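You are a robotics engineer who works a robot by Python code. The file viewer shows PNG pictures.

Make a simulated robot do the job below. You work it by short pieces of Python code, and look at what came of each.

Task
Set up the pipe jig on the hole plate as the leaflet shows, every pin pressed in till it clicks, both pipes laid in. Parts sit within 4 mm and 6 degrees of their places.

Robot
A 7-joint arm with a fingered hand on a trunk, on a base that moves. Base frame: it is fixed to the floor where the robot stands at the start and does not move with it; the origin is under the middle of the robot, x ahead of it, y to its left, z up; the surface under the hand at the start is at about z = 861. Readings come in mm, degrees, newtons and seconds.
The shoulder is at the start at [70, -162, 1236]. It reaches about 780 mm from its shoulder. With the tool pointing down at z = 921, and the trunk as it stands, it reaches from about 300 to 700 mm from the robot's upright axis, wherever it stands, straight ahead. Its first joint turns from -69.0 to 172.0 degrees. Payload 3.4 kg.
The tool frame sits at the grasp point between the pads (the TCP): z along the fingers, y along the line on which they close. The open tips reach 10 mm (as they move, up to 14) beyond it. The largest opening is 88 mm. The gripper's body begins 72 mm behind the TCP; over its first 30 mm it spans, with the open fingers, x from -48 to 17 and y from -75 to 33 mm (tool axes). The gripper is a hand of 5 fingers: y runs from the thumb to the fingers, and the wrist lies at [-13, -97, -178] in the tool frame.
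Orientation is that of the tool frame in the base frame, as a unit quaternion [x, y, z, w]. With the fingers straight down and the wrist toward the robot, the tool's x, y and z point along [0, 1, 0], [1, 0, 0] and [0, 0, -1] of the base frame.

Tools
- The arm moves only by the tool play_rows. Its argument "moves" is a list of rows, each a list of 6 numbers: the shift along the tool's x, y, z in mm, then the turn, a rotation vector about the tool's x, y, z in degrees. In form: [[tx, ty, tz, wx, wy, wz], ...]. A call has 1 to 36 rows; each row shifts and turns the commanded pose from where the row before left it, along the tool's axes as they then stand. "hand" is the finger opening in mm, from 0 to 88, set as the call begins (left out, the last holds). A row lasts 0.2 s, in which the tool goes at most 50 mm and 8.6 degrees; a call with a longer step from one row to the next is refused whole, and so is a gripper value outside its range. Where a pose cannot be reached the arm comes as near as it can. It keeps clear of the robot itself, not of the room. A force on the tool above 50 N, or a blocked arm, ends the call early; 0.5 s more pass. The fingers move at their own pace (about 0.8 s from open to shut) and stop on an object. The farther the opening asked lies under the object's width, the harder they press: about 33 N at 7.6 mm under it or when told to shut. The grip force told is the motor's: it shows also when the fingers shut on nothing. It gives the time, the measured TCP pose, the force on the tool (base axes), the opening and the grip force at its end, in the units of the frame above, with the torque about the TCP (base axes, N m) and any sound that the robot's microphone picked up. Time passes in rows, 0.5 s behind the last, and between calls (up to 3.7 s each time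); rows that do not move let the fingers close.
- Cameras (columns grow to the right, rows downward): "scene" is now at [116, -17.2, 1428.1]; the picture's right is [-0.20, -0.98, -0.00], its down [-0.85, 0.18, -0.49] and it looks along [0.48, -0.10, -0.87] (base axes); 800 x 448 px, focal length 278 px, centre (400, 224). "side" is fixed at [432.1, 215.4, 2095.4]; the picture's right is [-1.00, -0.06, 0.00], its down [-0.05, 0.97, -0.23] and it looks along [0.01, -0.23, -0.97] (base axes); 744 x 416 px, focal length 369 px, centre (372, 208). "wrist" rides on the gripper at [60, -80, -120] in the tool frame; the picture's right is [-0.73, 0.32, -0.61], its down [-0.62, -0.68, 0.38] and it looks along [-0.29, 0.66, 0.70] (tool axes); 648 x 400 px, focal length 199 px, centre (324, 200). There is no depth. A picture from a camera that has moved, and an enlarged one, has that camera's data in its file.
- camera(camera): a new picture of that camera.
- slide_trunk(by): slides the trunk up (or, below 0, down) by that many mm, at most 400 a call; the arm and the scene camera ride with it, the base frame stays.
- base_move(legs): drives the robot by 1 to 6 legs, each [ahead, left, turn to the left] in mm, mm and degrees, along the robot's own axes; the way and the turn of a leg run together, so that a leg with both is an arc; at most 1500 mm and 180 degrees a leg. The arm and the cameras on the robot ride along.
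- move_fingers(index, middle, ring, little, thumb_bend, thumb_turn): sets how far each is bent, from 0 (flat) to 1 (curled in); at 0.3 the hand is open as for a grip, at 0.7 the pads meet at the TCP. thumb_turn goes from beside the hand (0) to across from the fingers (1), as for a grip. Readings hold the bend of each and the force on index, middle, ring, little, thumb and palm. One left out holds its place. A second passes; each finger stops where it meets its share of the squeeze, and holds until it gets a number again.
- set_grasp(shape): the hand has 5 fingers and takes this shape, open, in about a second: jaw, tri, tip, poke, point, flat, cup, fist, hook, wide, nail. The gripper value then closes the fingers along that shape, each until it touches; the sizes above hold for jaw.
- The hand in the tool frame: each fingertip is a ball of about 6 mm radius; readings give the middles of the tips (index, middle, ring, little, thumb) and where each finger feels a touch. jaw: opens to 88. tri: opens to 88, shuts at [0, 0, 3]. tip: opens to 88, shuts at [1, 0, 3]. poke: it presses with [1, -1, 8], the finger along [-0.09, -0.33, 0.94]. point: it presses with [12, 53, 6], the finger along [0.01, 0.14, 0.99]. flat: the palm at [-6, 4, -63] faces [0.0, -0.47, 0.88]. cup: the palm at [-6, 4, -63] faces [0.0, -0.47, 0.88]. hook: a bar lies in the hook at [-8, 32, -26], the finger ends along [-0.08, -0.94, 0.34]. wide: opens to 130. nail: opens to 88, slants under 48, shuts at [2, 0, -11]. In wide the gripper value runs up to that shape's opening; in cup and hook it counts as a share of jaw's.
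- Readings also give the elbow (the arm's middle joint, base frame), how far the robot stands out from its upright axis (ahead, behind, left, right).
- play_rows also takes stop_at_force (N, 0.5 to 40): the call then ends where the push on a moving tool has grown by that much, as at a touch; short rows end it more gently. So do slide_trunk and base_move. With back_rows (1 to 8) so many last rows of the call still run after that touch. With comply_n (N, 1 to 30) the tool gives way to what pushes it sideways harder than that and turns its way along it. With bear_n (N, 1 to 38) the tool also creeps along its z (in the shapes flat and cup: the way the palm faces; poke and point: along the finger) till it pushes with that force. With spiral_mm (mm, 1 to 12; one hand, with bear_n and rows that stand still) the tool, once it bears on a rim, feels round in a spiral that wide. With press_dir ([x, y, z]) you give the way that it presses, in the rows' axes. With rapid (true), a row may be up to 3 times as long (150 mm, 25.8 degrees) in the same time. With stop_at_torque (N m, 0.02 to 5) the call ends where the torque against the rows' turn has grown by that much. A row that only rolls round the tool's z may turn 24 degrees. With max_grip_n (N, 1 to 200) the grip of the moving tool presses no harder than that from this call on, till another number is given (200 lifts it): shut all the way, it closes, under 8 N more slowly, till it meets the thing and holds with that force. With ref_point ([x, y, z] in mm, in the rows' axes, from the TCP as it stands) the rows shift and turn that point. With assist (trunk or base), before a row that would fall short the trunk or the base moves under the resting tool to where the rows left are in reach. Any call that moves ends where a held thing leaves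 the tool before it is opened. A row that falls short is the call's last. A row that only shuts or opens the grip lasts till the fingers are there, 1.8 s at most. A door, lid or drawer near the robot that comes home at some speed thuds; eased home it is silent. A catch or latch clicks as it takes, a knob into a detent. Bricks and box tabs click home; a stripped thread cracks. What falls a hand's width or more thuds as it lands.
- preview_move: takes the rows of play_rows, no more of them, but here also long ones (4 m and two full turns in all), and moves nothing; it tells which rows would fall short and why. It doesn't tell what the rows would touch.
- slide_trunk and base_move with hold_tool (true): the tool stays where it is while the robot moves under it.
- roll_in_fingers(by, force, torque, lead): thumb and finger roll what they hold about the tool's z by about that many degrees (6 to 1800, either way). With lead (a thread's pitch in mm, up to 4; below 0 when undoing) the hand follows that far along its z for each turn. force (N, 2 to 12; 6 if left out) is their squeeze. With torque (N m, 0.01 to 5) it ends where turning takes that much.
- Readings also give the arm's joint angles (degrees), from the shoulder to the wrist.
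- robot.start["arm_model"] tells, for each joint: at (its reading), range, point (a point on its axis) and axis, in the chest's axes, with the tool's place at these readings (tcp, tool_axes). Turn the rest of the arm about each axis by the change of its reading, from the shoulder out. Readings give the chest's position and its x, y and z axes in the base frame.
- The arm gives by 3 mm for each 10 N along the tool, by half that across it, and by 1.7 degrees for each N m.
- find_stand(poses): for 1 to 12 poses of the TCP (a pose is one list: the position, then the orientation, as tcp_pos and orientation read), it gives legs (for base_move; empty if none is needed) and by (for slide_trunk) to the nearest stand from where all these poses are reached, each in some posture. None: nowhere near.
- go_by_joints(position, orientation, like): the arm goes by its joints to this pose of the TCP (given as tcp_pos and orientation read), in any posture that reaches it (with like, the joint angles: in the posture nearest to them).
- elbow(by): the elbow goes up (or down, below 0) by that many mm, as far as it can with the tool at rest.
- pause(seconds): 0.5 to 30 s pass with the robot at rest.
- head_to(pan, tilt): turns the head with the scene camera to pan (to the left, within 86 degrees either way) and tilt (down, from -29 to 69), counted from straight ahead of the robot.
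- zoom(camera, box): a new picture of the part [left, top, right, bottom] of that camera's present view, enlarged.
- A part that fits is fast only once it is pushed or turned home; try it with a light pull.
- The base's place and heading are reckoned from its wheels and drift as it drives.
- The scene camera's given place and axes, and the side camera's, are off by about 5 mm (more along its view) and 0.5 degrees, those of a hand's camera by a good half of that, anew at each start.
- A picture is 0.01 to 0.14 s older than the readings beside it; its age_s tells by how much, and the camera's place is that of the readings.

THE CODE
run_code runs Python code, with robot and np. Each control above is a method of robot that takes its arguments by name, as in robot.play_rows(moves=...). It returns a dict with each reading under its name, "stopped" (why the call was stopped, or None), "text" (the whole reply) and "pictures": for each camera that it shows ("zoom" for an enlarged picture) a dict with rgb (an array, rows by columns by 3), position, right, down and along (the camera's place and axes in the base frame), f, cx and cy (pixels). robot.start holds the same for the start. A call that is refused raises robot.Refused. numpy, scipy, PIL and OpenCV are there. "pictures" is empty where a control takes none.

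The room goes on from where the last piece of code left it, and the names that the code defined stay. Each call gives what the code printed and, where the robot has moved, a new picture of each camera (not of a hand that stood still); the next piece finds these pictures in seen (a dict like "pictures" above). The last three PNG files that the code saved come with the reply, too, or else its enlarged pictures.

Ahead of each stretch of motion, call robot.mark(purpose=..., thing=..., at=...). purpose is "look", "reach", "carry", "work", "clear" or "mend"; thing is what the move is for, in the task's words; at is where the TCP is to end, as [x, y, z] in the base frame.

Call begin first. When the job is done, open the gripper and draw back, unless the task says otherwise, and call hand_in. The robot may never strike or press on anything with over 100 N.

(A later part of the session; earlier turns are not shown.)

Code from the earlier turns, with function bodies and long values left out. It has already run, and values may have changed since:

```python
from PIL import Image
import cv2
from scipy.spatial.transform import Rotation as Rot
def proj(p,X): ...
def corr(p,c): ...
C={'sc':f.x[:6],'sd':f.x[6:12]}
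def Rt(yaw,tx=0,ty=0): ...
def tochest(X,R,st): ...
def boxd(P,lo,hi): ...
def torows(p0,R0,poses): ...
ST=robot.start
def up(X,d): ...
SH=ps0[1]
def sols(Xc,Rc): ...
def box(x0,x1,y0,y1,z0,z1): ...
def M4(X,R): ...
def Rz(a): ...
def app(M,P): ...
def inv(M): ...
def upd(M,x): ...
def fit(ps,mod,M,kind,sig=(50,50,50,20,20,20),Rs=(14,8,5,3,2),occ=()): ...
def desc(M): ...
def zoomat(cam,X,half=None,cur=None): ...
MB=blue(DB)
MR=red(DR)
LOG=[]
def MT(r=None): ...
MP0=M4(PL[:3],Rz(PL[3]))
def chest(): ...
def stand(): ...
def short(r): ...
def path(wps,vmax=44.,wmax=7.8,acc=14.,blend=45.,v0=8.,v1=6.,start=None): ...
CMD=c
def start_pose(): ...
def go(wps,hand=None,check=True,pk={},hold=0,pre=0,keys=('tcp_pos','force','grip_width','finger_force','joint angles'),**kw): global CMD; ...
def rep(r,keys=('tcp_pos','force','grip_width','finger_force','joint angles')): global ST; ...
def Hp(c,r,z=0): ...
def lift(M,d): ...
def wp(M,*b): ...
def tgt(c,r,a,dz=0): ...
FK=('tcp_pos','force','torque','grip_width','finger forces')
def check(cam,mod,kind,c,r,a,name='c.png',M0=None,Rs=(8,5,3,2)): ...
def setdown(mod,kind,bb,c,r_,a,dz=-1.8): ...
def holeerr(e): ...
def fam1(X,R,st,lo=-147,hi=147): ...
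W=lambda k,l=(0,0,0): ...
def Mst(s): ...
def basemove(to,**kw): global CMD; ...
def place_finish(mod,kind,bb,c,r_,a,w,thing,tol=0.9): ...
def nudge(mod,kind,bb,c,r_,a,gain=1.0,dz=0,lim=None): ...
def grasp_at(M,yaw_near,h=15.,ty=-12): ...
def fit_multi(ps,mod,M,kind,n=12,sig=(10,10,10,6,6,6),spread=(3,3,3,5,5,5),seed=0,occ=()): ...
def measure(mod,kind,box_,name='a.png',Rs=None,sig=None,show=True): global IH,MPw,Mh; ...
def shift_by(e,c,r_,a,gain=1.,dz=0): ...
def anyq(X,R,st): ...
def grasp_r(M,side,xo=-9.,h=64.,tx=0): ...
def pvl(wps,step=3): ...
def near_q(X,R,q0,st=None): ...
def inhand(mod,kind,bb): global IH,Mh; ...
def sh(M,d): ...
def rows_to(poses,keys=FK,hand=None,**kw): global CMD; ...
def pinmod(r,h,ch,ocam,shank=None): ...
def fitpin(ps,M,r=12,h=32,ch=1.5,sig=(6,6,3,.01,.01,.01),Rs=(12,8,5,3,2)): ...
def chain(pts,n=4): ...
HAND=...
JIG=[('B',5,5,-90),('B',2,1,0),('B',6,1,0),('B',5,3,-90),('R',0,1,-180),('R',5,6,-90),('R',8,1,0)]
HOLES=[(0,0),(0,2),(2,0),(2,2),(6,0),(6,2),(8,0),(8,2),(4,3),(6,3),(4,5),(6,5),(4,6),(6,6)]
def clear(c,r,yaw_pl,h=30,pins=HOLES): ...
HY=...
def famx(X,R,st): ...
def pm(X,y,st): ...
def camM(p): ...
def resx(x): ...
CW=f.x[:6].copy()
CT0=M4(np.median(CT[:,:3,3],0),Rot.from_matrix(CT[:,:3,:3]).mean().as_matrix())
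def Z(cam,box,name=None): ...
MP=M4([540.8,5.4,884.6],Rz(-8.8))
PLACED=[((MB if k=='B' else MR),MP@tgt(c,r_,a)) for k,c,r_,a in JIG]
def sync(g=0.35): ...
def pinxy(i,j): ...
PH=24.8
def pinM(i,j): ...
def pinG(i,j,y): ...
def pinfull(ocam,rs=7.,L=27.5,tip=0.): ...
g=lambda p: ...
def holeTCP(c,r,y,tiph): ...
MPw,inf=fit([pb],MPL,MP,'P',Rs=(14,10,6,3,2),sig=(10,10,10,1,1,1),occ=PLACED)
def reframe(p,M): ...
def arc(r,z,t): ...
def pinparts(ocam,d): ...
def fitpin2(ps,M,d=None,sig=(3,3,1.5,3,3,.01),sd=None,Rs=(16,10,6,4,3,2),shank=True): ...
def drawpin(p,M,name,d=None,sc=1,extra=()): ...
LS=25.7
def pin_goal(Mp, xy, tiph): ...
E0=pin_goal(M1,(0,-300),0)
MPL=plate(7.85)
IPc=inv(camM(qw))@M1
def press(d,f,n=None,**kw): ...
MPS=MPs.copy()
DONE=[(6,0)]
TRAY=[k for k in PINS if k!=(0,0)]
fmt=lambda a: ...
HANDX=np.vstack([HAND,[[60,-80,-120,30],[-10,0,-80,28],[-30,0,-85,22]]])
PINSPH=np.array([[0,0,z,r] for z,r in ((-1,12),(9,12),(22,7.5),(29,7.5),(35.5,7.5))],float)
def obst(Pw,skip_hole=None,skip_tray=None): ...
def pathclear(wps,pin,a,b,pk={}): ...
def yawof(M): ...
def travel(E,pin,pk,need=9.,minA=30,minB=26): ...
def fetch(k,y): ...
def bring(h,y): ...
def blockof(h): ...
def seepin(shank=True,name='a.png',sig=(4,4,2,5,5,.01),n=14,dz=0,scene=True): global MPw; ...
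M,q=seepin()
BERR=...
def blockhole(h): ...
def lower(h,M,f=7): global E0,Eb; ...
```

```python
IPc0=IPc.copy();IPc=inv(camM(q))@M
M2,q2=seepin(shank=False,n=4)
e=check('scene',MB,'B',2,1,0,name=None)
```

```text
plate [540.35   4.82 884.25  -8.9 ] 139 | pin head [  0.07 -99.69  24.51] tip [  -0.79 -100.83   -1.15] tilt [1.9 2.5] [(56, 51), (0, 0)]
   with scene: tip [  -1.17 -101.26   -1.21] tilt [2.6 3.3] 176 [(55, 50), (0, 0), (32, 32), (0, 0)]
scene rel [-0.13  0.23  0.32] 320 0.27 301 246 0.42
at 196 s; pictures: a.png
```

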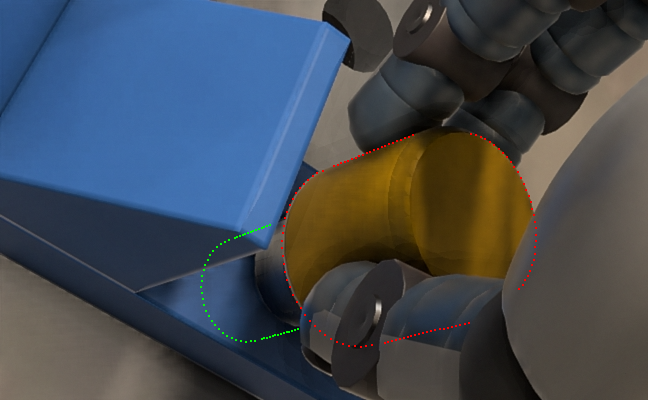

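```python
def home(h,f=25,depth=-19.5,w=36):
    z0=CMD[2,3]-E0[2,3];r=press(z0-depth,f,n=int(np.ceil((z0-depth)/2.6)))
    snap='snap' in str(r.get('heard',''))
    print('   snap',snap,'tip',round(ST['tcp_pos'][2]-E0[2,3],1))
    if snap: return pull(h,w)
    return False
def pull(h,w=36):
    f=max(ST['force'][2],0);d=f*0.45+3.0;c=CMD.copy();r=rows_to([lift(c,d*0.5),lift(c,d*0.85),lift(c,d)],keys=('tcp_pos','force'))
    if r['force'][2]<-2.3:
        robot.mark(purpose='clear',thing='pin',at=up(CMD[:3,3],40).tolist())
        rep(robot.play_rows(moves=[[0.]*6],hand=float(w)),('grip_width','force'));DONE.append(h);sync(0.5)
        k,c_,r_,a,s=blockof(h);e=check('scene',MB if k=='B' else MR,k,c_,r_,a,name=None);return True
    print('   pull found no hold');return False
IPc=IPc0.copy()
ok=home((2,0));print(ok)
```

```text
t=198.1 stop=None yaw=75.6 tcp_pos=[520.0, -91.2, 910.5] force=[-3.3, -0.9, 10.2] torque=[-0.01, 0.0, 0.0] grip_width=16.3 finger forces=[9.0, 13.4, 0.0, 0.1, 22.4, 0.1] fingertips=[[6.8, 10.9, 3.2], [-7.9, 15.2, 3.5], [-21.6, -4.5, -55.6], [-31.3, -5.3, -59.0], [-0.2, -16.2, 2.3]] {'touch': [[4.6, 8.5, 3.2], [-7.2, 12.5, 3.1], None, None, [-1.3, -11.2, 1.8]], 'heard': 'snap'}
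   snap True tip -14.7
t=199.0 stop=None yaw=75.7 tcp_pos=[519.7, -91.9, 911.7] force=[-3.0, -0.3, -2.3] 
   pull found no hold
False
at 199 s; pictures: scene, wrist, side
```

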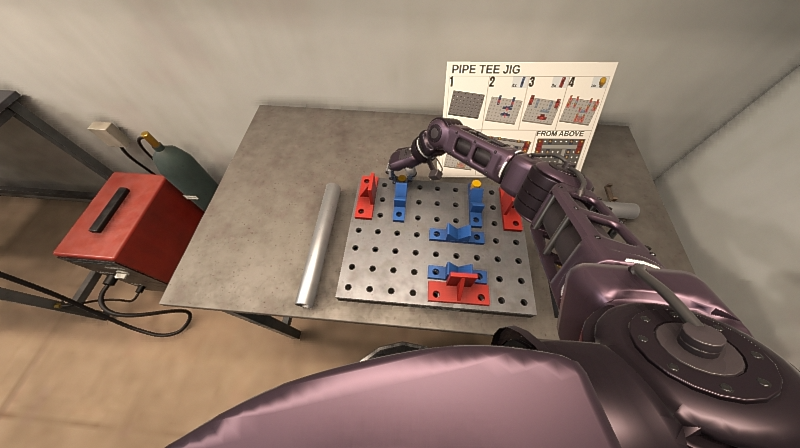

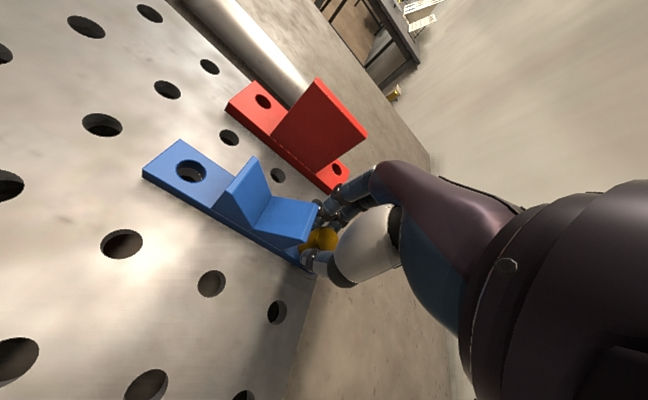

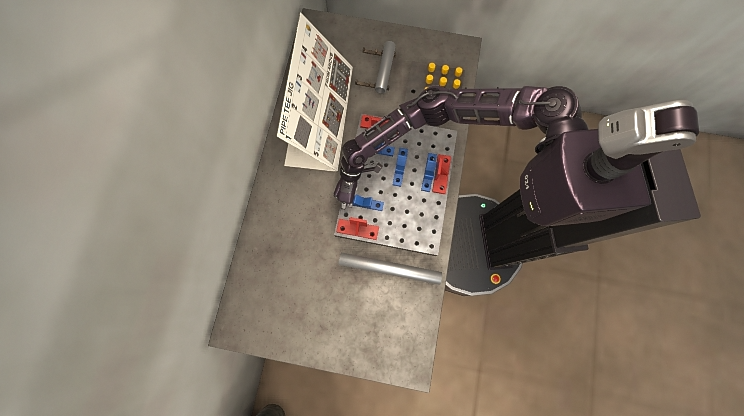

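```python
def pull(h,w=36):
    f=ST['force'][2];d=max(f*0.6+3.6,1.5);c=CMD.copy();z0=ST['tcp_pos'][2]
    r=rows_to([lift(c,d*0.5),lift(c,d*0.85),lift(c,d)] if d>4 else [lift(c,d)],keys=('tcp_pos','force'))
    if r['force'][2]<-2.6:
        robot.mark(purpose='clear',thing='pin',at=up(CMD[:3,3],40).tolist())
        rep(robot.play_rows(moves=[[0.]*6],hand=float(w)),('grip_width','force'));DONE.append(h)
        k,c_,r_,a,s=blockof(h);e=check('scene',MB if k=='B' else MR,k,c_,r_,a,name=None);return True
    print('   pull found no hold');return False
if pull((2,0)):
    fetch((1,0),50)
    M,q=bring((2,2),86)
```

```text
t=199.3 stop=None yaw=75.7 tcp_pos=[519.8, -91.9, 912.2] force=[-2.8, -0.4, -5.9] 
t=201.4 stop=None yaw=75.6 grip_width=34.9 force=[0.3, 0.6, 0.5] {'mean force': [-0.91, 0.06, -0.7]}
scene rel [-0.01  0.31  0.38] 320 0.26 307 245 0.39
   way 45 41 bow 0 clear 11 rows 17
t=206.5 stop=None yaw=50.0 tcp_pos=[268.7, -464.3, 894.8] force=[1.0, 0.1, -0.3] grip_width=36.0 finger_force=0.1 joint angles=[-40.6, 60.8, 18.6, 86.2, 108.3, -49.3, -78.8] 
   rows 17 err [-1.   0.1  0.3] [-0.08 -0.22  0.01]
t=208.2 stop=None yaw=50.0 grip_width=15.9 finger forces=[7.4, 7.1, 0.0, 0.0, 15.3, 0.1] fingertips=[[8.1, 12.7, 3.2], [-8.0, 14.0, 3.6], [-20.9, -6.4, -51.4], [-29.9, -6.4, -56.1], [-1.3, -15.7, 1.9]] force=[-0.1, -0.7, 0.2] {'mean force': [0.23, 0.22, -0.21], 'touch': [[4.9, 8.9, 3.6], [-6.3, 10.3, 3.3], None, None, [-1.6, -12.8, 1.8]]}
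   way 72 48 bow 0 clear 11 rows 17
t=212.8 stop=None yaw=85.8 tcp_pos=[426.5, -79.3, 947.1] force=[0.0, 0.1, -1.1] grip_width=14.1 finger_force=22.2 joint angles=[42.1, 35.7, -52.8, 87.1, 78.0, -64.1, -45.5] 
   rows 17 err [-0.2 -1.2  1. ] [ 0.    0.   -0.24]
plate [539.43   4.76 884.13  -8.8 ] 277 | pin head [ -95.06 -100.16   46.21] tip [ -94.39 -100.09   20.52] tilt [-1.5 -0.1] [(61, 60), (53, 50)]
   with scene: tip [ -94.49 -100.22   20.8 ] tilt [-1.5 -0.3] 291 [(62, 61), (53, 51), (57, 52), (56, 55)]
at 213 s; pictures: scene, wrist, side, a.png
```

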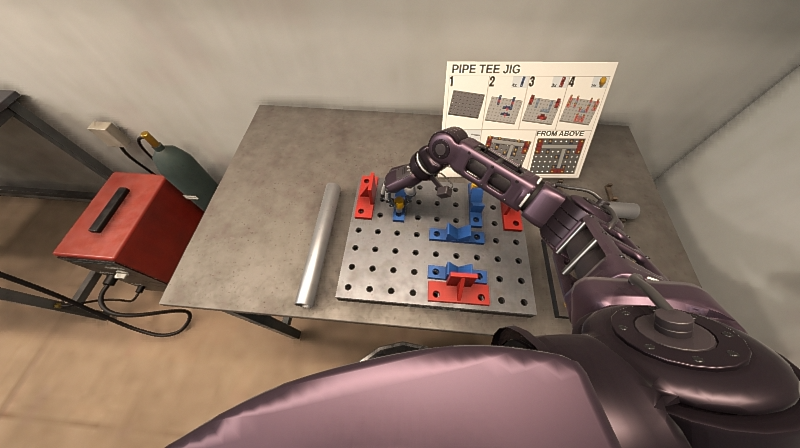

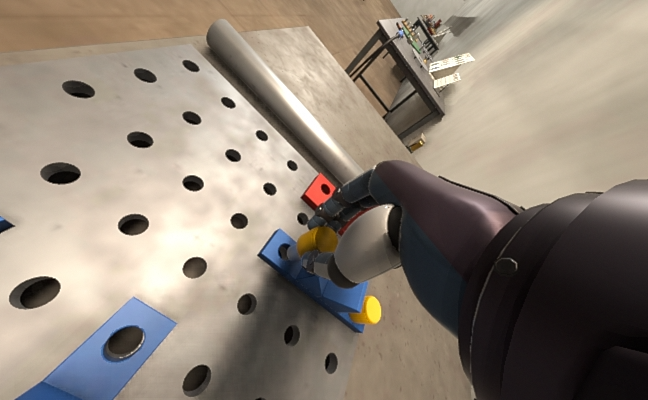

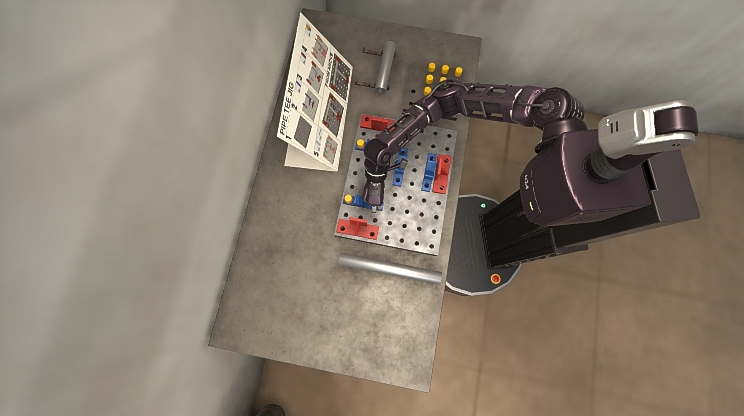

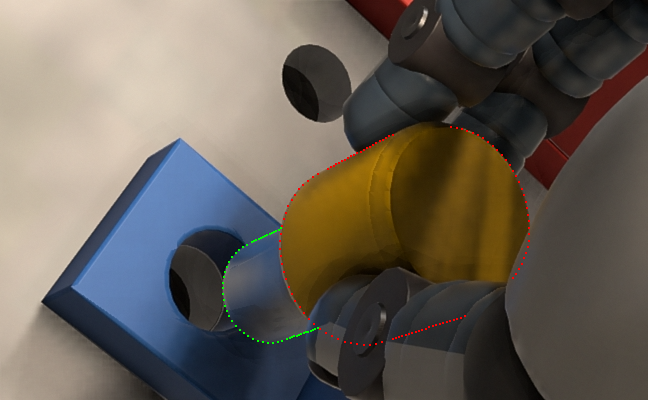

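```python
BERR[2,1]=(0,0.3,0.38)
def lower(h,M,f=7):
    global E0,Eb
    ph=np.array([-50.*h[1],-50.*h[0]]);bh=blockhole(h)
    E0=pin_goal(M,ph,0);Eb=pin_goal(M,bh,0);z=CMD[2,3]-E0[2,3]
    robot.mark(purpose='work',thing='pin',at=lift(E0,-14)[:3,3].tolist())
    def mix(t,z): return lift(M4(Eb[:3,3]+t*(E0[:3,3]-Eb[:3,3]),E0[:3,:3]),z)
    far=np.linalg.norm(ph-bh)>0.9
    seq=[mix(0,z-2.5),mix(0,min(z-5,15.5)),mix(0,12.5),mix(0,9)]+([mix(0,5.5),mix(0.7,4),mix(1.3,3),mix(1.3,1.5),mix(1.15,-1),mix(1,-3.5)] if far else [mix(0.5,5),mix(1,1),mix(1,-3)])
    r=rows_to(seq,stop_at_force=f,keys=FK)
    tip=ST['tcp_pos'][2]-E0[2,3];print('   tip height by reading',round(tip,1));return tip
tip=lower((2,2),M)
if tip<1.5: print(home((2,2)))
```

```text
t=214.5 stop=None yaw=85.8 tcp_pos=[422.7, -78.1, 923.2] force=[-0.4, -1.7, 3.4] torque=[-0.03, -0.02, 0.01] grip_width=14.0 finger forces=[12.7, 12.4, 0.1, 0.0, 22.1, 0.1] 
   tip height by reading -2.6
t=216.3 stop=None yaw=85.6 tcp_pos=[422.8, -76.6, 911.7] force=[0.1, -3.6, 10.7] torque=[-0.07, 0.02, -0.04] grip_width=14.0 finger forces=[10.4, 13.1, 0.0, 0.0, 25.0, 0.0] fingertips=[[7.5, 11.5, 2.6], [-7.0, 13.2, 1.9], [-21.0, -3.9, -55.0], [-31.1, -4.3, -59.7], [2.3, -17.6, 2.6]] {'touch': [[6.0, 7.5, 2.7], [-5.7, 10.2, 2.2], None, None, [0.5, -13.3, 2.5]], 'heard': 'snap'}
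   snap True tip -14.1
t=217.3 stop=None yaw=85.8 tcp_pos=[423.1, -77.5, 912.4] force=[-1.2, -1.8, -5.0] 
t=219.7 stop=None yaw=85.9 grip_width=36.1 force=[0.0, 0.3, -0.6] {'mean force': [-0.16, -0.4, -0.57]}
scene rel [-0.01  0.1   0.19] 252 0.29 65 59 0.32
True
at 220 s; pictures: scene, wrist, side, 548_zoom.png
```

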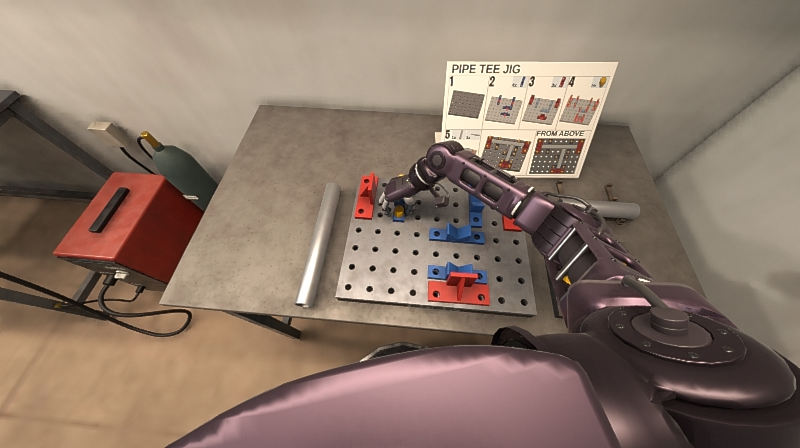

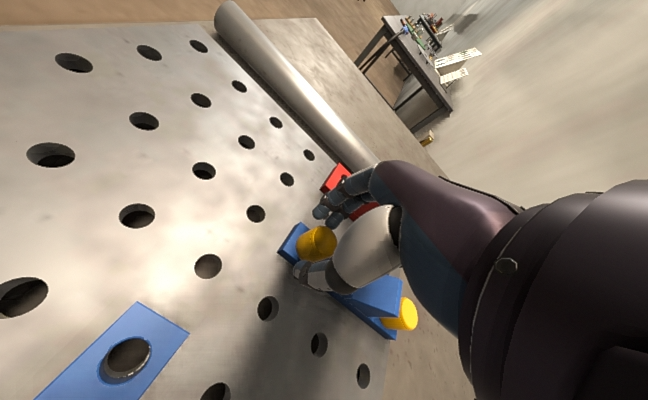

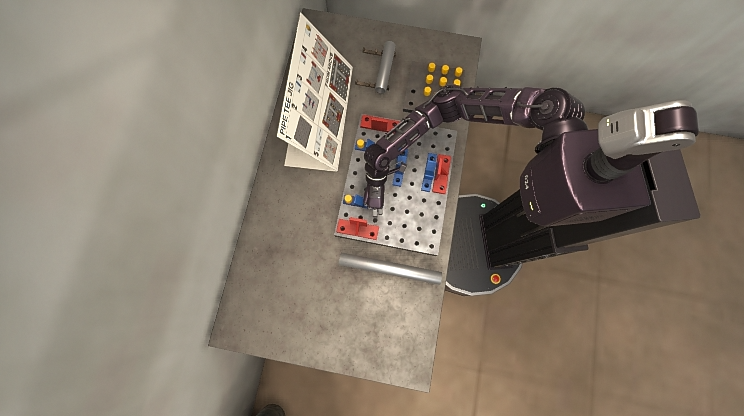

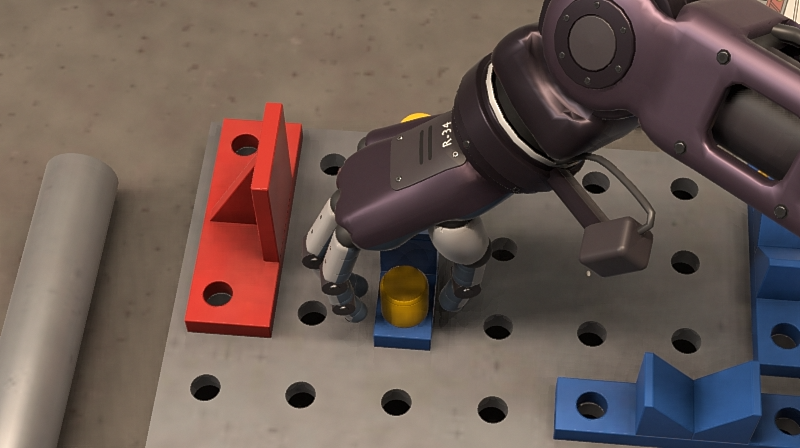

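```python
POFF=np.array([-1.8,-1.1,0])
def handdraw(cam,name):
    t={'scene':'sc','side':'sd'}[cam];Mx=(MPS if cam=='scene' else MP0)@inv(MP)@MT()
    p=corr(zoomat(cam,app(Mx,box(-50,30,-50,50,-70,20))),C[t]);im=cv2.resize(p['rgb'],None,fx=2,fy=2,interpolation=cv2.INTER_CUBIC)
    for s in HAND[[0,3,7,11,12,15,19,23,24,27,31,35,36,39,43,47,48,51,55,59]]:
        X=app(Mx,s[:3]);u,v=proj(p,X)[0]*2;r=2*s[3]*p['f']/((X-p['position'])@p['along']);cv2.circle(im,(int(u),int(v)),int(r),(0,255,0),1)
    h,w=im.shape[:2];Image.fromarray(im[h//2-300:h//2+300,w//2-400:w//2+400]).save(name)
handdraw('scene','a.png');handdraw('side','b.png')
```

```text
at 220 s; pictures: a.png, b.png
```

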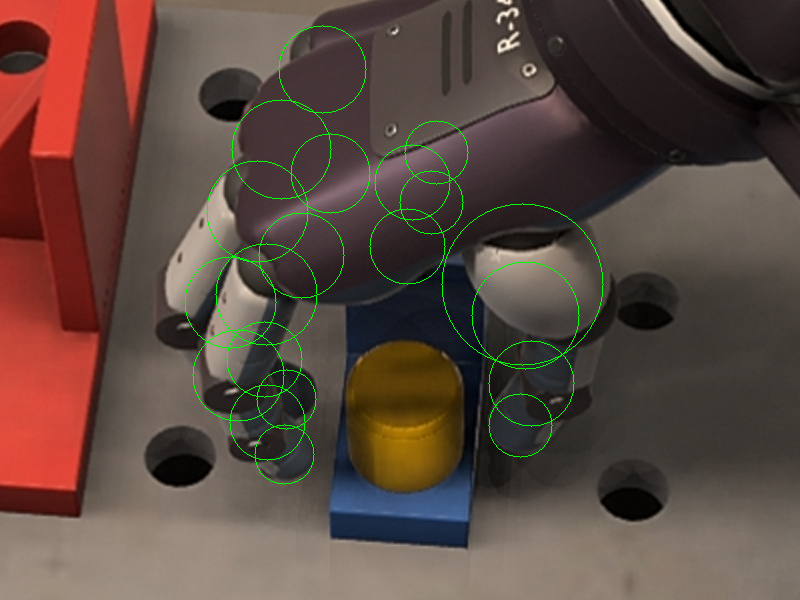

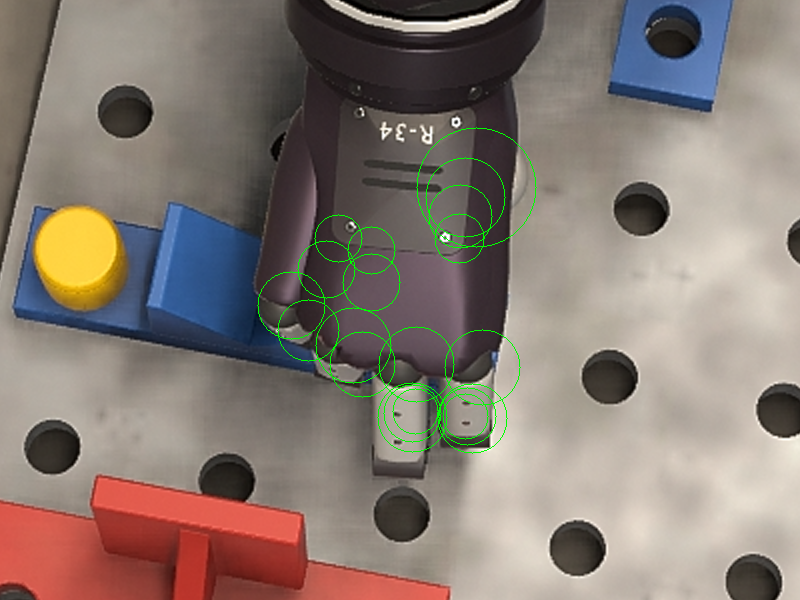

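```python
HAND=np.vstack([chain([(7,24.5,3,6.5),(7.5,28,-11,7.5),(8,33,-29,8.5),(9,25,-62,9)]),chain([(-7.5,24.5,3,6.5),(-8,33,-10,7.5),(-8.5,42,-29,9),(-8,29,-66,9.5)]),
 chain([(-24,24,-64,9.5),(-23,23,-30,9),(-21,-1,-33,8),(-21,-6,-48,6.5)]),chain([(-39,16,-68,9),(-36,15,-38,8.5),(-33,-2,-39,8),(-30,-7,-53,6.5)]),chain([(0,-25,2,7),(0,-30,-14,9),(2,-30,-41,11),(5,-26,-56,15)])])
HANDX=np.vstack([HAND,[[60,-80,-120,30],[-10,0,-80,28],[-30,0,-85,22]]])
for h in HOLES:
    if h in DONE: continue
    ys=HY[h]+np.arange(-24,25,6);print(h,HY[h],fmt([min(clear(*h,y,z) for z in (28,45,60)) for y in ys]))
```

```text
(0, 0) 0 [ -2   1   3   6   7   7   6   3   0]
(0, 2) 93 [ -1   1   4   6   7   9   6   3   0]
(6, 2) 95 [  2   5   6   6   6   7   8   7   4]
(8, 0) 42 [  9  11  13  16  19  22  23  20  17]
(8, 2) -42 [ 14  17  19  16  13  11   9   8   8]
(4, 3) 8 [  4   5   6   6   7   8   8   6   3]
(6, 3) -3 [  3   2   2   2   1  -2  -3  -3  -3]
(4, 5) 10 [  0   1   0   1   1   3   2  -1  -4]
(6, 5) 8 [ -3  -1   1   0   1   2   2   0  -3]
(4, 6) 90 [ -2   1   3   6   7   7   6   3   0]
(6, 6) -52 [  8  10  12  14  13  10   7   5   3]
at 220 s; pictures: none, as the robot has not moved
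```

```python
def dopin(k,py,h,y,w=36):
    global M,q
    fetch(k,py);M,q=bring(h,y)
    return finish(h,w)
def finish(h,w=36):
    tipxy=app(M,[0,0,-LS]);off=np.linalg.norm(tipxy[:2]-[-50*h[1],-50*h[0]])
    if off>8 or not 16<tipxy[2]<25 or np.degrees(np.linalg.norm(M[:2,2]))>7: print('check the fit');return False
    tip=lower(h,M)
    if tip<1.5: return home(h,w=w)
    return False
_seepin=seepin
def seepin(*a,**k):
    M,q=_seepin(*a,**k);return M,q
fetch((1,1),50);M,q=bring((0,2),87)
```

```text
way 45 41 bow 0 clear 11 rows 17
t=224.6 stop=None yaw=49.9 tcp_pos=[261.6, -513.0, 893.0] force=[0.1, 0.6, 0.5] grip_width=36.7 finger_force=0.1 joint angles=[-38.0, 61.7, 19.7, 74.0, 114.8, -56.5, -89.8] 
   rows 17 err [ 0.4  1.6 -1.5] [-0.15 -0.07 -0.13]
t=226.5 stop=None yaw=50.1 grip_width=15.3 finger forces=[6.9, 6.7, 0.1, 0.0, 14.0, 0.0] fingertips=[[7.8, 12.3, 3.9], [-7.9, 13.6, 2.2], [-20.8, -6.3, -51.4], [-30.6, -7.1, -57.5], [0.2, -16.2, 1.5]] force=[-0.2, 0.5, 0.5] {'mean force': [0.15, 0.26, 0.04], 'touch': [[6.0, 8.3, 3.4], [-6.3, 10.4, 3.2], None, None, [0.4, -13.4, 2.3]]}
   way 92 33 bow 0 clear 10 rows 21
t=231.6 stop=None yaw=86.7 tcp_pos=[443.1, 19.6, 945.7] force=[-0.1, -0.3, -0.6] grip_width=13.3 finger_force=21.7 joint angles=[46.5, 19.1, -53.8, 74.9, 69.7, -65.4, -42.6] 
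   rows 21 err [ 1.1 -1.1 -0.4] [-0.35 -0.11 -0.32]
plate [540.64   4.97 884.82  -8.92] 185 | pin head [-92.77  -0.14  44.77] tip [-92.16  -0.29  19.07] tilt [-1.4  0.3] [(58, 58), (47, 46)]
   with scene: tip [-92.29  -0.46  19.48] tilt [-1.4  0.2] 179 [(59, 58), (46, 45), (52, 46), (55, 54)]
at 232 s; pictures: scene, wrist, side, a.png
```

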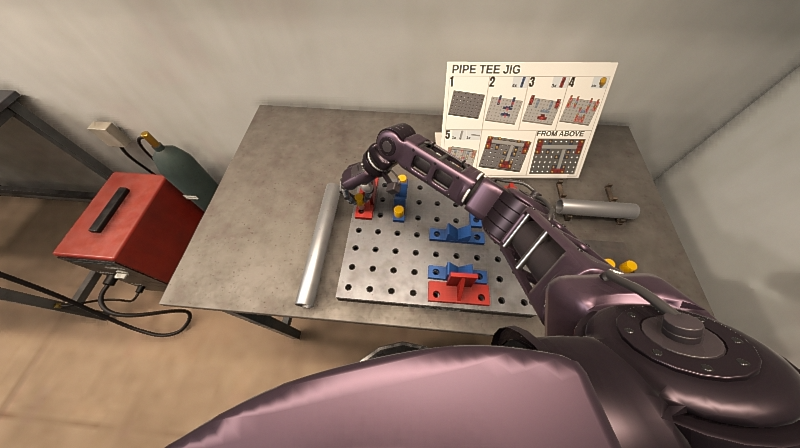

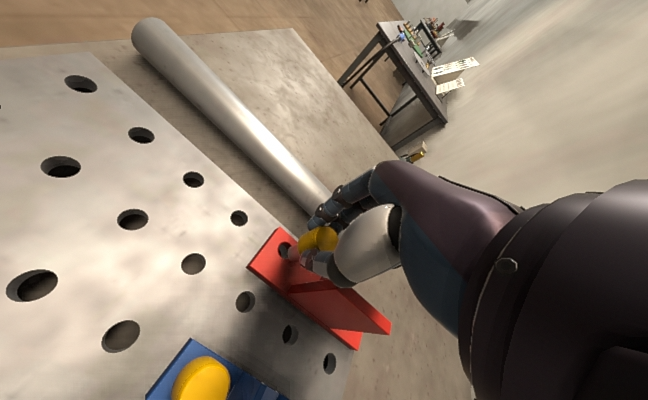

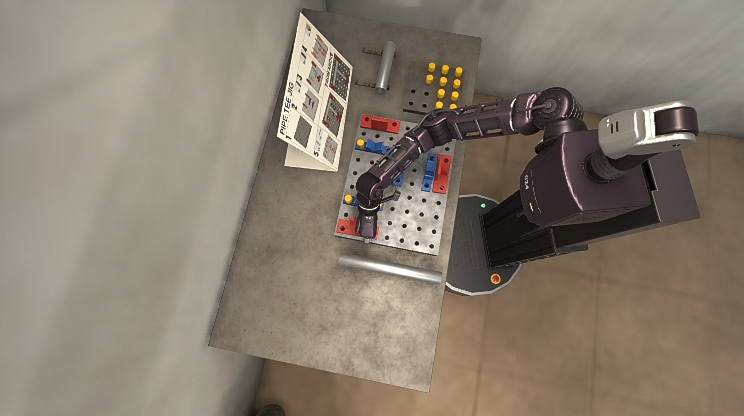

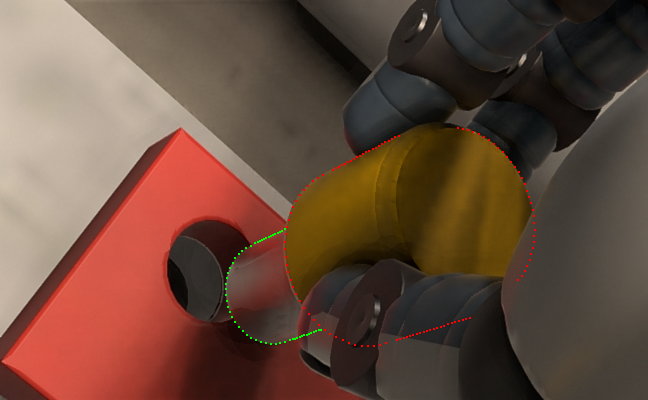

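```python
print(ST['fingertips'],ST['touch'],ST['finger forces'],desc(inv(MT())@MPw@M))
print([ (l['time'],l['fingertips'][4]) for l in LOG[-14:]])
M,q=seepin(n=6,name=None)
E1=pin_goal(M,blockhole((0,2)),17)
r=rows_to([lift(M4((CMD[:3,3]+E1[:3,3])/2,E1[:3,:3]),0),E1])
M,q=seepin(n=8)
```

```text
[[7.4, 10.6, 4.0], [-9.7, 13.6, 3.0], [-20.8, -2.7, -55.9], [-31.1, -5.7, -58.9], [0.3, -15.8, 2.6]] [[4.4, 8.3, 4.0], [-8.0, 11.4, 2.8], None, None, [-1.0, -12.5, 2.3]] [14.3, 12.8, 0.1, 0.0, 20.8, 0.0] [ -5.74  -0.16  15.64   0.29  -1.16 179.98]
[(198.1, [-0.2, -16.2, 2.3]), (199.0, [0.3, -15.0, 1.6]), (199.3, [0.3, -15.0, 1.6]), (201.4, [0.0, -24.8, 3.9]), (206.5, [0.0, -24.8, 3.9]), (208.2, [-1.3, -15.7, 1.9]), (212.8, [-1.9, -16.2, 2.0]), (214.5, [2.3, -17.6, 2.6]), (216.3, [2.3, -17.6, 2.6]), (217.3, [-0.2, -15.1, 2.5]), (219.7, [0.1, -25.3, 2.6]), (224.6, [0.1, -25.3, 2.6]), (226.5, [0.2, -16.2, 1.5]), (231.6, [0.3, -15.8, 2.6])]
plate [540.64   4.96 884.84  -8.92] 180 | pin head [-92.78  -0.15  44.77] tip [-92.17  -0.29  19.08] tilt [-1.4  0.3] [(61, 61), (46, 45)]
   with scene: tip [-92.29  -0.45  19.46] tilt [-1.4  0.1] 178 [(61, 59), (46, 45), (54, 51), (55, 55)]
t=232.3 stop=None yaw=86.7 tcp_pos=[436.8, 22.8, 943.9] force=[-0.3, 0.3, -0.7] torque=[-0.01, 0.01, 0.03] grip_width=13.3 finger forces=[13.9, 13.3, 0.0, 0.0, 21.1, 0.0] 
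plate [539.56   3.55 883.97  -8.87] 189 | pin head [-100.19    1.2    42.92] tip [-100.42    1.15   17.22] tilt [0.5 0.1] [(59, 59), (44, 43)]
   with scene: tip [-100.53    0.98   17.63] tilt [ 0.5 -0.1] 170 [(59, 56), (44, 42), (53, 50), (46, 45)]
at 232 s; pictures: scene, wrist, side, a.png
```

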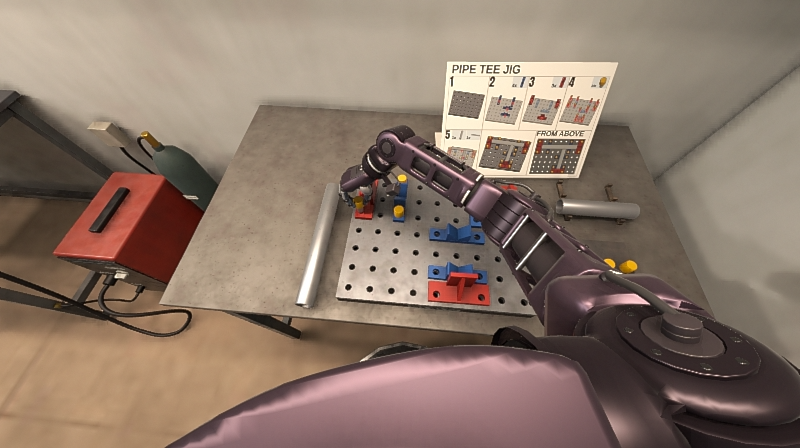

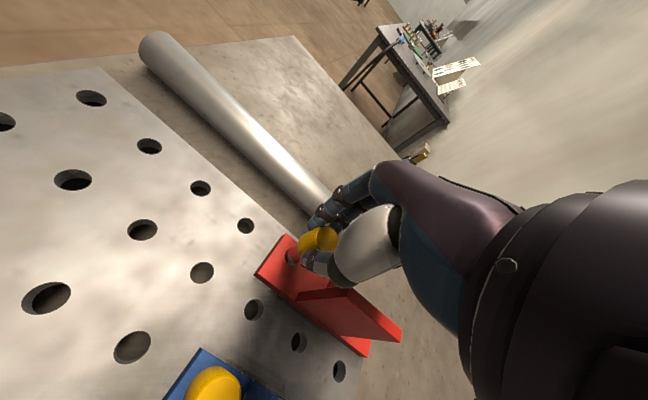

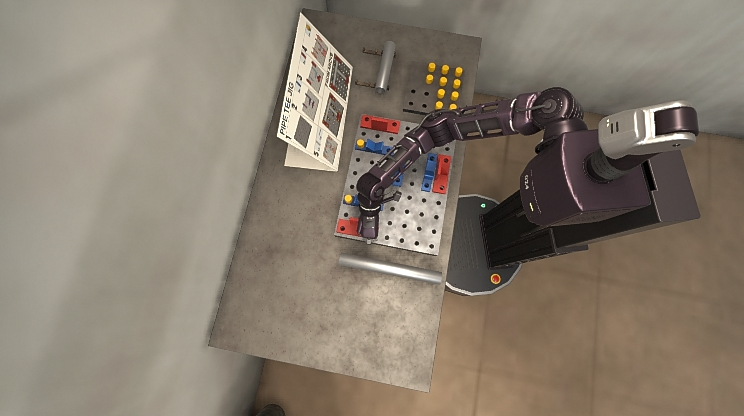

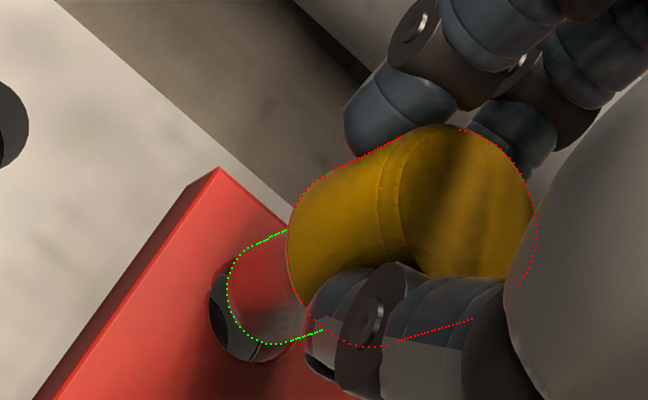

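```python
print(finish((0,2)))
```

```text
t=234.2 stop=None yaw=86.7 tcp_pos=[437.3, 21.7, 922.1] force=[0.0, 1.2, 2.5] torque=[-0.01, 0.01, -0.02] grip_width=13.4 finger forces=[14.4, 13.5, 0.0, 0.0, 21.4, 0.0] 
   tip height by reading -3.9
t=235.9 stop=None yaw=86.7 tcp_pos=[436.1, 21.1, 909.8] force=[-1.8, -2.2, 8.8] torque=[-0.07, 0.0, 0.02] grip_width=13.7 finger forces=[11.9, 12.3, 0.0, 0.1, 21.4, 0.0] fingertips=[[8.4, 7.7, 2.7], [-6.6, 14.0, 1.8], [-20.8, -2.7, -55.9], [-31.1, -5.7, -58.9], [0.0, -15.4, 2.0]] {'touch': [[5.5, 7.9, 2.9], [-5.2, 11.3, 2.0], None, None, [-0.2, -13.2, 2.2]], 'heard': 'snap'}
   snap True tip -16.2
t=236.6 stop=None yaw=86.6 tcp_pos=[436.6, 20.6, 913.6] force=[0.6, 0.8, -3.2] 
t=237.9 stop=None yaw=86.7 grip_width=35.6 force=[0.6, -0.6, -0.1] {'mean force': [-0.19, -0.07, -1.45]}
scene rel [-0.35  0.25  0.01] 168 0.27 75 72 0.27
True
at 238 s; pictures: scene, wrist, side, 579_zoom.png
```

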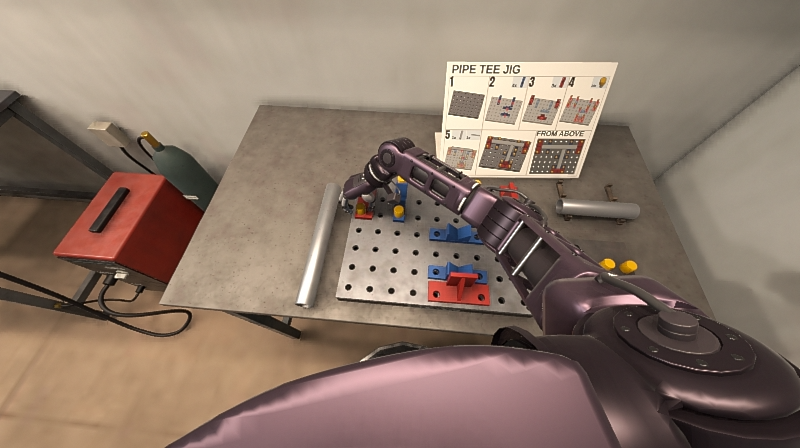

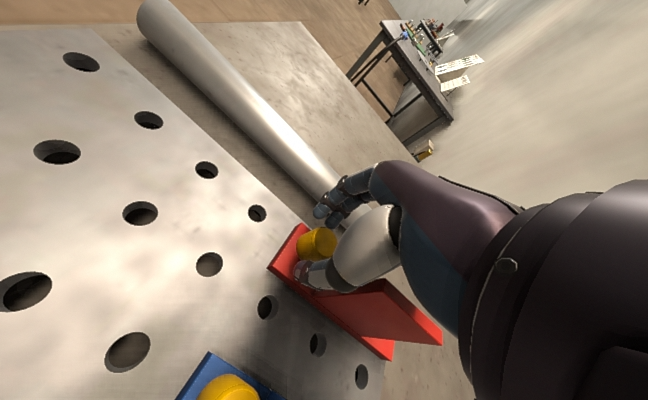

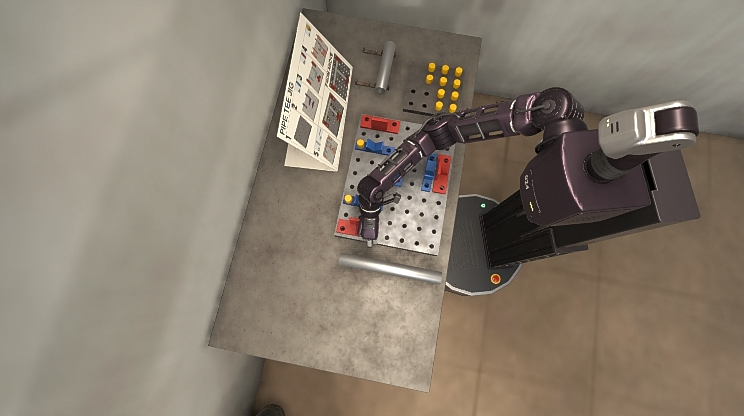

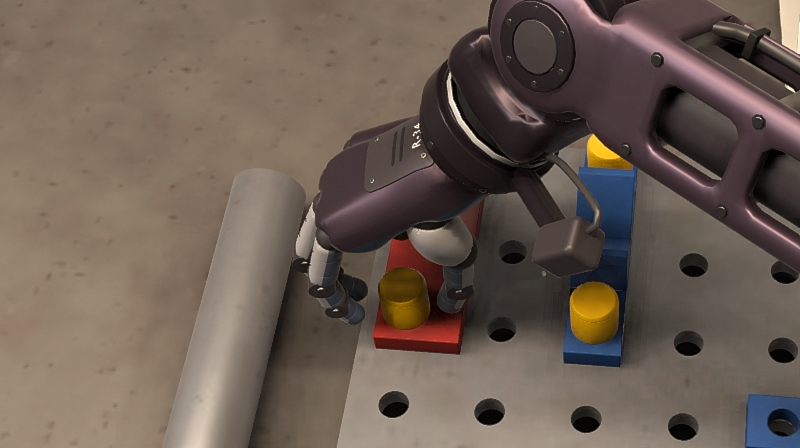

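```python
BERR[0,1]=(-0.3,0.2,0.05)
GRIP=14
def sight(k):
    p=Z('wrist',[225,195,375,288]);M0=lift(pinM(*k),0.6);M0[:3,3]+=POFF
    M,_,i2=fitpin2([p],M0,shank=False,sig=(4,4,1.,.3,.3,.01),Rs=(20,14,8,5,3,2))
    # pin against the hand, free of the pose noise
    loc=app(CT0@Xw@inv(camM(p)),M[:3,3]);drawpin(p,M,'b.png');return loc,i2[0]
Xw=M4(CW[:3],Rot.from_rotvec(CW[3:],degrees=True).as_matrix())
def fetch(k,y,xo=0.8):
    G=pinG(*k,y);robot.mark(purpose='reach',thing='pin',at=G[:3,3].tolist())
    pk=dict(vmax=44,acc=12,v0=8,v1=6);w=travel(lift(G,20),False,pk,minB=14)
    r=go(w,hand=37,check=False,pk=pk);sync()
    assert r['stopped'] is None and abs(r['force'][2])<4
    loc,i2=sight(k);print('   pin in tool',loc,i2)
    d=np.array([loc[0]-xo,loc[1],0]) if i2[1]>35 and np.linalg.norm(loc[:2])<5 else np.zeros(3)
    G=lift(CMD@M4(d,np.eye(3)),-20);r=rows_to([lift(G,13),lift(G,6),lift(G,2),G],keys=('tcp_pos','force'))
    assert r['stopped'] is None and abs(r['force'][2])<4
    r=rep(robot.play_rows(moves=[[0.]*6]*2,hand=0.,max_grip_n=GRIP),('grip_width','finger forces','fingertips','force'))
    assert r['grip_width']>8 and r['finger_force']>8
    TRAY.remove(k)
fetch((1,2),15);M,q=bring((0,0),-6);print(ST['fingertips'],desc(inv(MT())@MPw@M))
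```

```text
way 45 29 bow 0 clear 14 rows 20
t=243.2 stop=None yaw=14.5 tcp_pos=[253.5, -563.6, 914.1] force=[-0.8, -0.6, 0.0] grip_width=36.2 finger_force=0.1 joint angles=[97.1, 105.6, -144.9, 82.7, 159.0, -20.0, -88.1] 
   rows 20 err [-0.1  0.4 -0.4] [ 0.    0.   -0.46]
   pin in tool [ 0.21  1.09 34.34] (106, 98)
t=244.0 stop=None yaw=14.7 tcp_pos=[253.2, -562.3, 912.4] force=[-0.1, 0.7, -0.5] {'out of reach, approached as far as the arm can': 'row 1 (row 1: joint 3, 5 at its end (1 is at the shoulder); short by 7.0 mm and 0.0 degrees)'}
t=246.3 stop=None yaw=14.5 grip_width=0.0 finger forces=[0.0, 0.0, 0.1, 0.0, 0.0, 0.0] fingertips=[[6.4, 1.9, 2.5], [-7.2, 1.8, 3.8], [-21.1, -5.8, -47.9], [-29.6, -5.9, -52.9], [0.2, -3.8, 1.9]] force=[0.1, 0.5, 0.1] {'mean force': [-0.04, -0.03, -0.05]}
Traceback (most recent call last):
  File "code106", line 22, in <module>
    fetch((1,2),15);M,q=bring((0,0),-6);print(ST['fingertips'],desc(inv(MT())@MPw@M))
    ~~~~~^^^^^^^^^^
  File "code106", line 20, in fetch
    assert r['grip_width']>8 and r['finger_force']>8
           ^^^^^^^^^^^^^^^^^^^^^^^^^^^^^^^^^^^^^^^^^
AssertionError
at 246 s; pictures: scene, wrist, side, b.png
```

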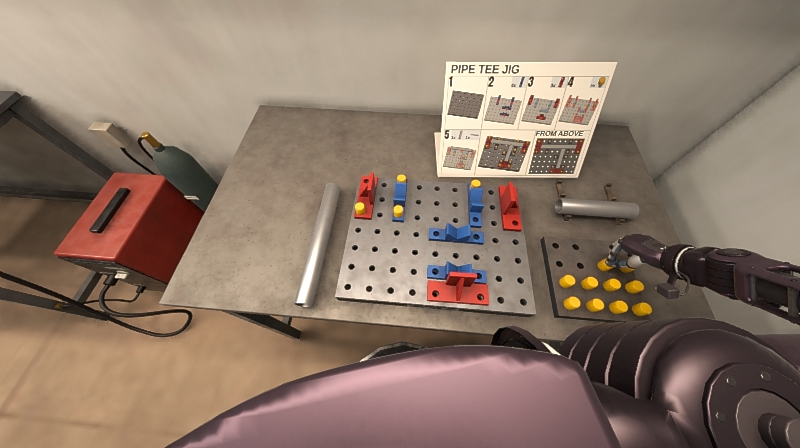

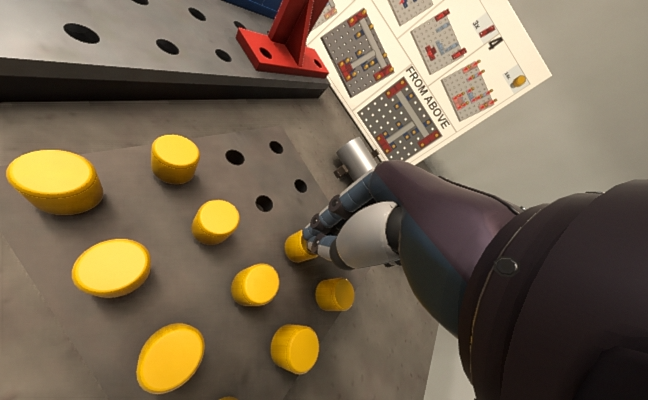

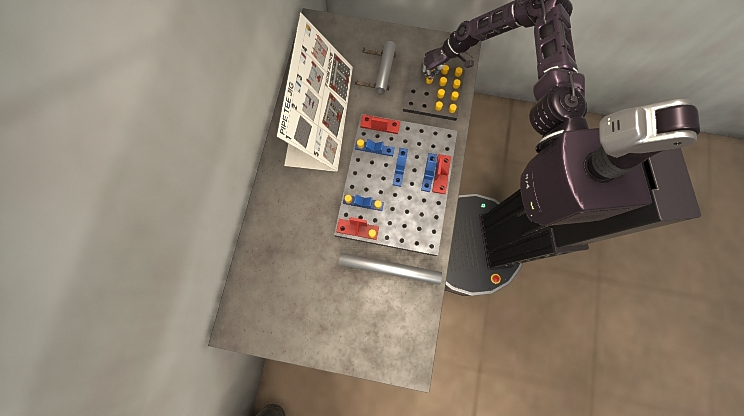

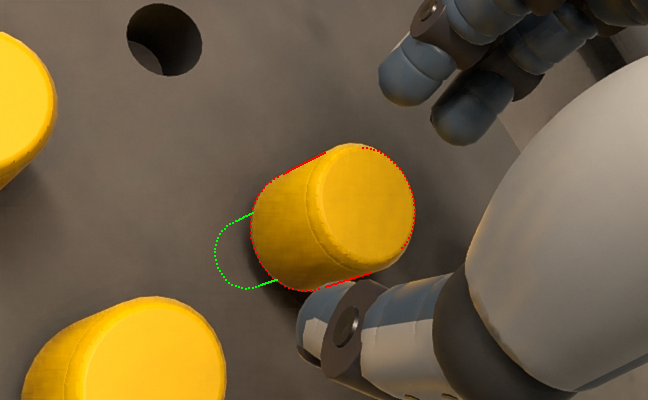

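```python
CMD=MT();G=pinG(1,2,15)
print(ST['joint angles'],ST['elbow'])
s=sols(*tochest(CMD[:3,3],CMD[:3,:3],stand()));sel=(s[1]>-3)&(s[0][:,5]<0)&(s[0][:,2]<60)&(s[0][:,1]<125)
print(np.c_[s[0][sel],s[1][sel],app(chest(),s[2][sel])].round(0))
```

```text
[97.5, 104.7, -146.8, 82.1, 163.8, -19.6, -92.2] [4.7, -520.3, 1289.2]
[[ -29.   39.   48.   81.   77.  -66.  -55.   15.  -42. -435. 1114.]
 [ -26.   37.   50.   81.   74.  -69.  -56.   12.  -36. -427. 1104.]
 [ -23.   35.   53.   81.   71.  -72.  -58.    9.  -29. -419. 1094.]
 [ -21.   34.   55.   81.   67.  -76.  -59.    5.  -21. -411. 1086.]
 [ -18.   32.   57.   81.   64.  -79.  -60.    2.  -13. -403. 1078.]
 [ -15.   30.   60.   81.   61.  -82.  -62.   -1.   -3. -395. 1071.]
 [ -66.   68.   29.   81.  132.  -26.  -70.    0.  -22. -513. 1255.]
 [ -62.   65.   30.   81.  124.  -29.  -65.    4.  -30. -509. 1243.]
 [ -59.   63.   31.   81.  118.  -32.  -61.    7.  -37. -504. 1232.]
 [ -56.   60.   32.   81.  112.  -35.  -59.   10.  -42. -499. 1220.]
 [ -52.   58.   33.   81.  107.  -38.  -57.   14.  -47. -493. 1208.]
 [ -49.   55.   35.   81.  102.  -41.  -55.   17.  -50. -487. 1196.]
 [ -47.   53.   36.   81.   98.  -45.  -54.   19.  -53. -481. 1183.]
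 [ -44.   50.   38.   81.   94.  -48.  -54.   22.  -54. -474. 1171.]
 [ -41.   48.   40.   81.   90.  -52.  -54.   25.  -54. -467. 1159.]
 [ -38.   46.   42.   81.   87.  -55.  -54.   26.  -52. -459. 1147.]
 [ -35.   43.   44.   81.   83.  -59.  -54.   22.  -50. -451. 1135.]
 [ -32.   41.   46.   81.   80.  -62.  -55.   19.  -46. -443. 1124.]
 [ -66.  108.  -29.   81. -100.  -43. -155.    0.  147. -497. 1331.]
 [ -61.  105.  -30.   81. -104.  -40. -154.    5.  134. -502. 1331.]
 [ -54.  103.  -33.   81. -109.  -37. -152.   12.  120. -507. 1331.]
 [ -46.  100.  -37.   81. -114.  -33. -150.   20.  107. -511. 1330.]
 [ -33.   98.  -45.   81. -120.  -30. -147.   25.   94. -515. 1328.]
 [ -14.   96.  -60.   81. -127.  -27. -143.   29.   80. -518. 1325.]
 [  15.   95.  -85.   81. -136.  -25. -138.   28.   67. -520. 1320.]
 [  46.   96. -112.   81. -146.  -23. -131.   18.   54. -521. 1315.]
 [  69.   97. -131.   81. -157.  -21. -123.    7.   41. -522. 1309.]
 [ 100.  104. -149.   81.  164.  -20.  -92.   -2.    6. -521. 1285.]
 [ 121.  117. -149.   81.  118.  -32.  -61.   -2.  -37. -504. 1232.]
 [ 124.  120. -148.   81.  112.  -35.  -59.   -1.  -42. -499. 1220.]
 [ 128.  122. -147.   81.  107.  -38.  -57.    0.  -47. -493. 1208.]
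 [ 131.  125. -145.   81.  102.  -41.  -55.    2.  -50. -487. 1196.]]
at 246 s; pictures: none, as the robot has not moved
```

```python
E=M4(Hp(0,0,62),Rt(-6))
for y in (0,-10,-20,-30):
    G=pinG(1,2,y)
    print(y,pvl([wp(lift(G,17),5),wp(G,0.1),wp(lift(G,110),30),wp(lift(E,75),25),wp(E)],1))
```

```text
0 ('would fall short: row 13, 14, 15, 16, 17, 18, 19, 20, 21 (row 13: joint 2, 5 at its end (1 is at the shoulder); short by 42.0 mm and 1.0 degrees; another posture of the arm reaches the last pose; with assist th', 24)
-10 ('would fall short: row 5, 14, 15, 16, 17, 18, 19, 20, 21, 22, 23, 26 (row 5: joint 3 at its end (1 is at the shoulder); short by 5.0 mm and 2.0 degrees; another posture of the arm reaches the last pose; with ass', 26)
-20 ('would fall short: row 14, 15, 16, 17, 18, 19, 20, 21, 22, 23, 24, 27 (row 14: joint 2, 5 at its end (1 is at the shoulder); short by 21.0 mm and 0.0 degrees; another posture of the arm reaches the last pose; wi', 27)
-30 ('would fall short: row 15, 16, 17, 18, 19, 20, 21, 22, 23, 24, 25 (row 15: joint 2, 5 at its end (1 is at the shoulder); short by 47.0 mm and 1.0 degrees; another posture of the arm reaches the last pose; with a', 28)
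at 246 s; pictures: scene, wrist, side
```

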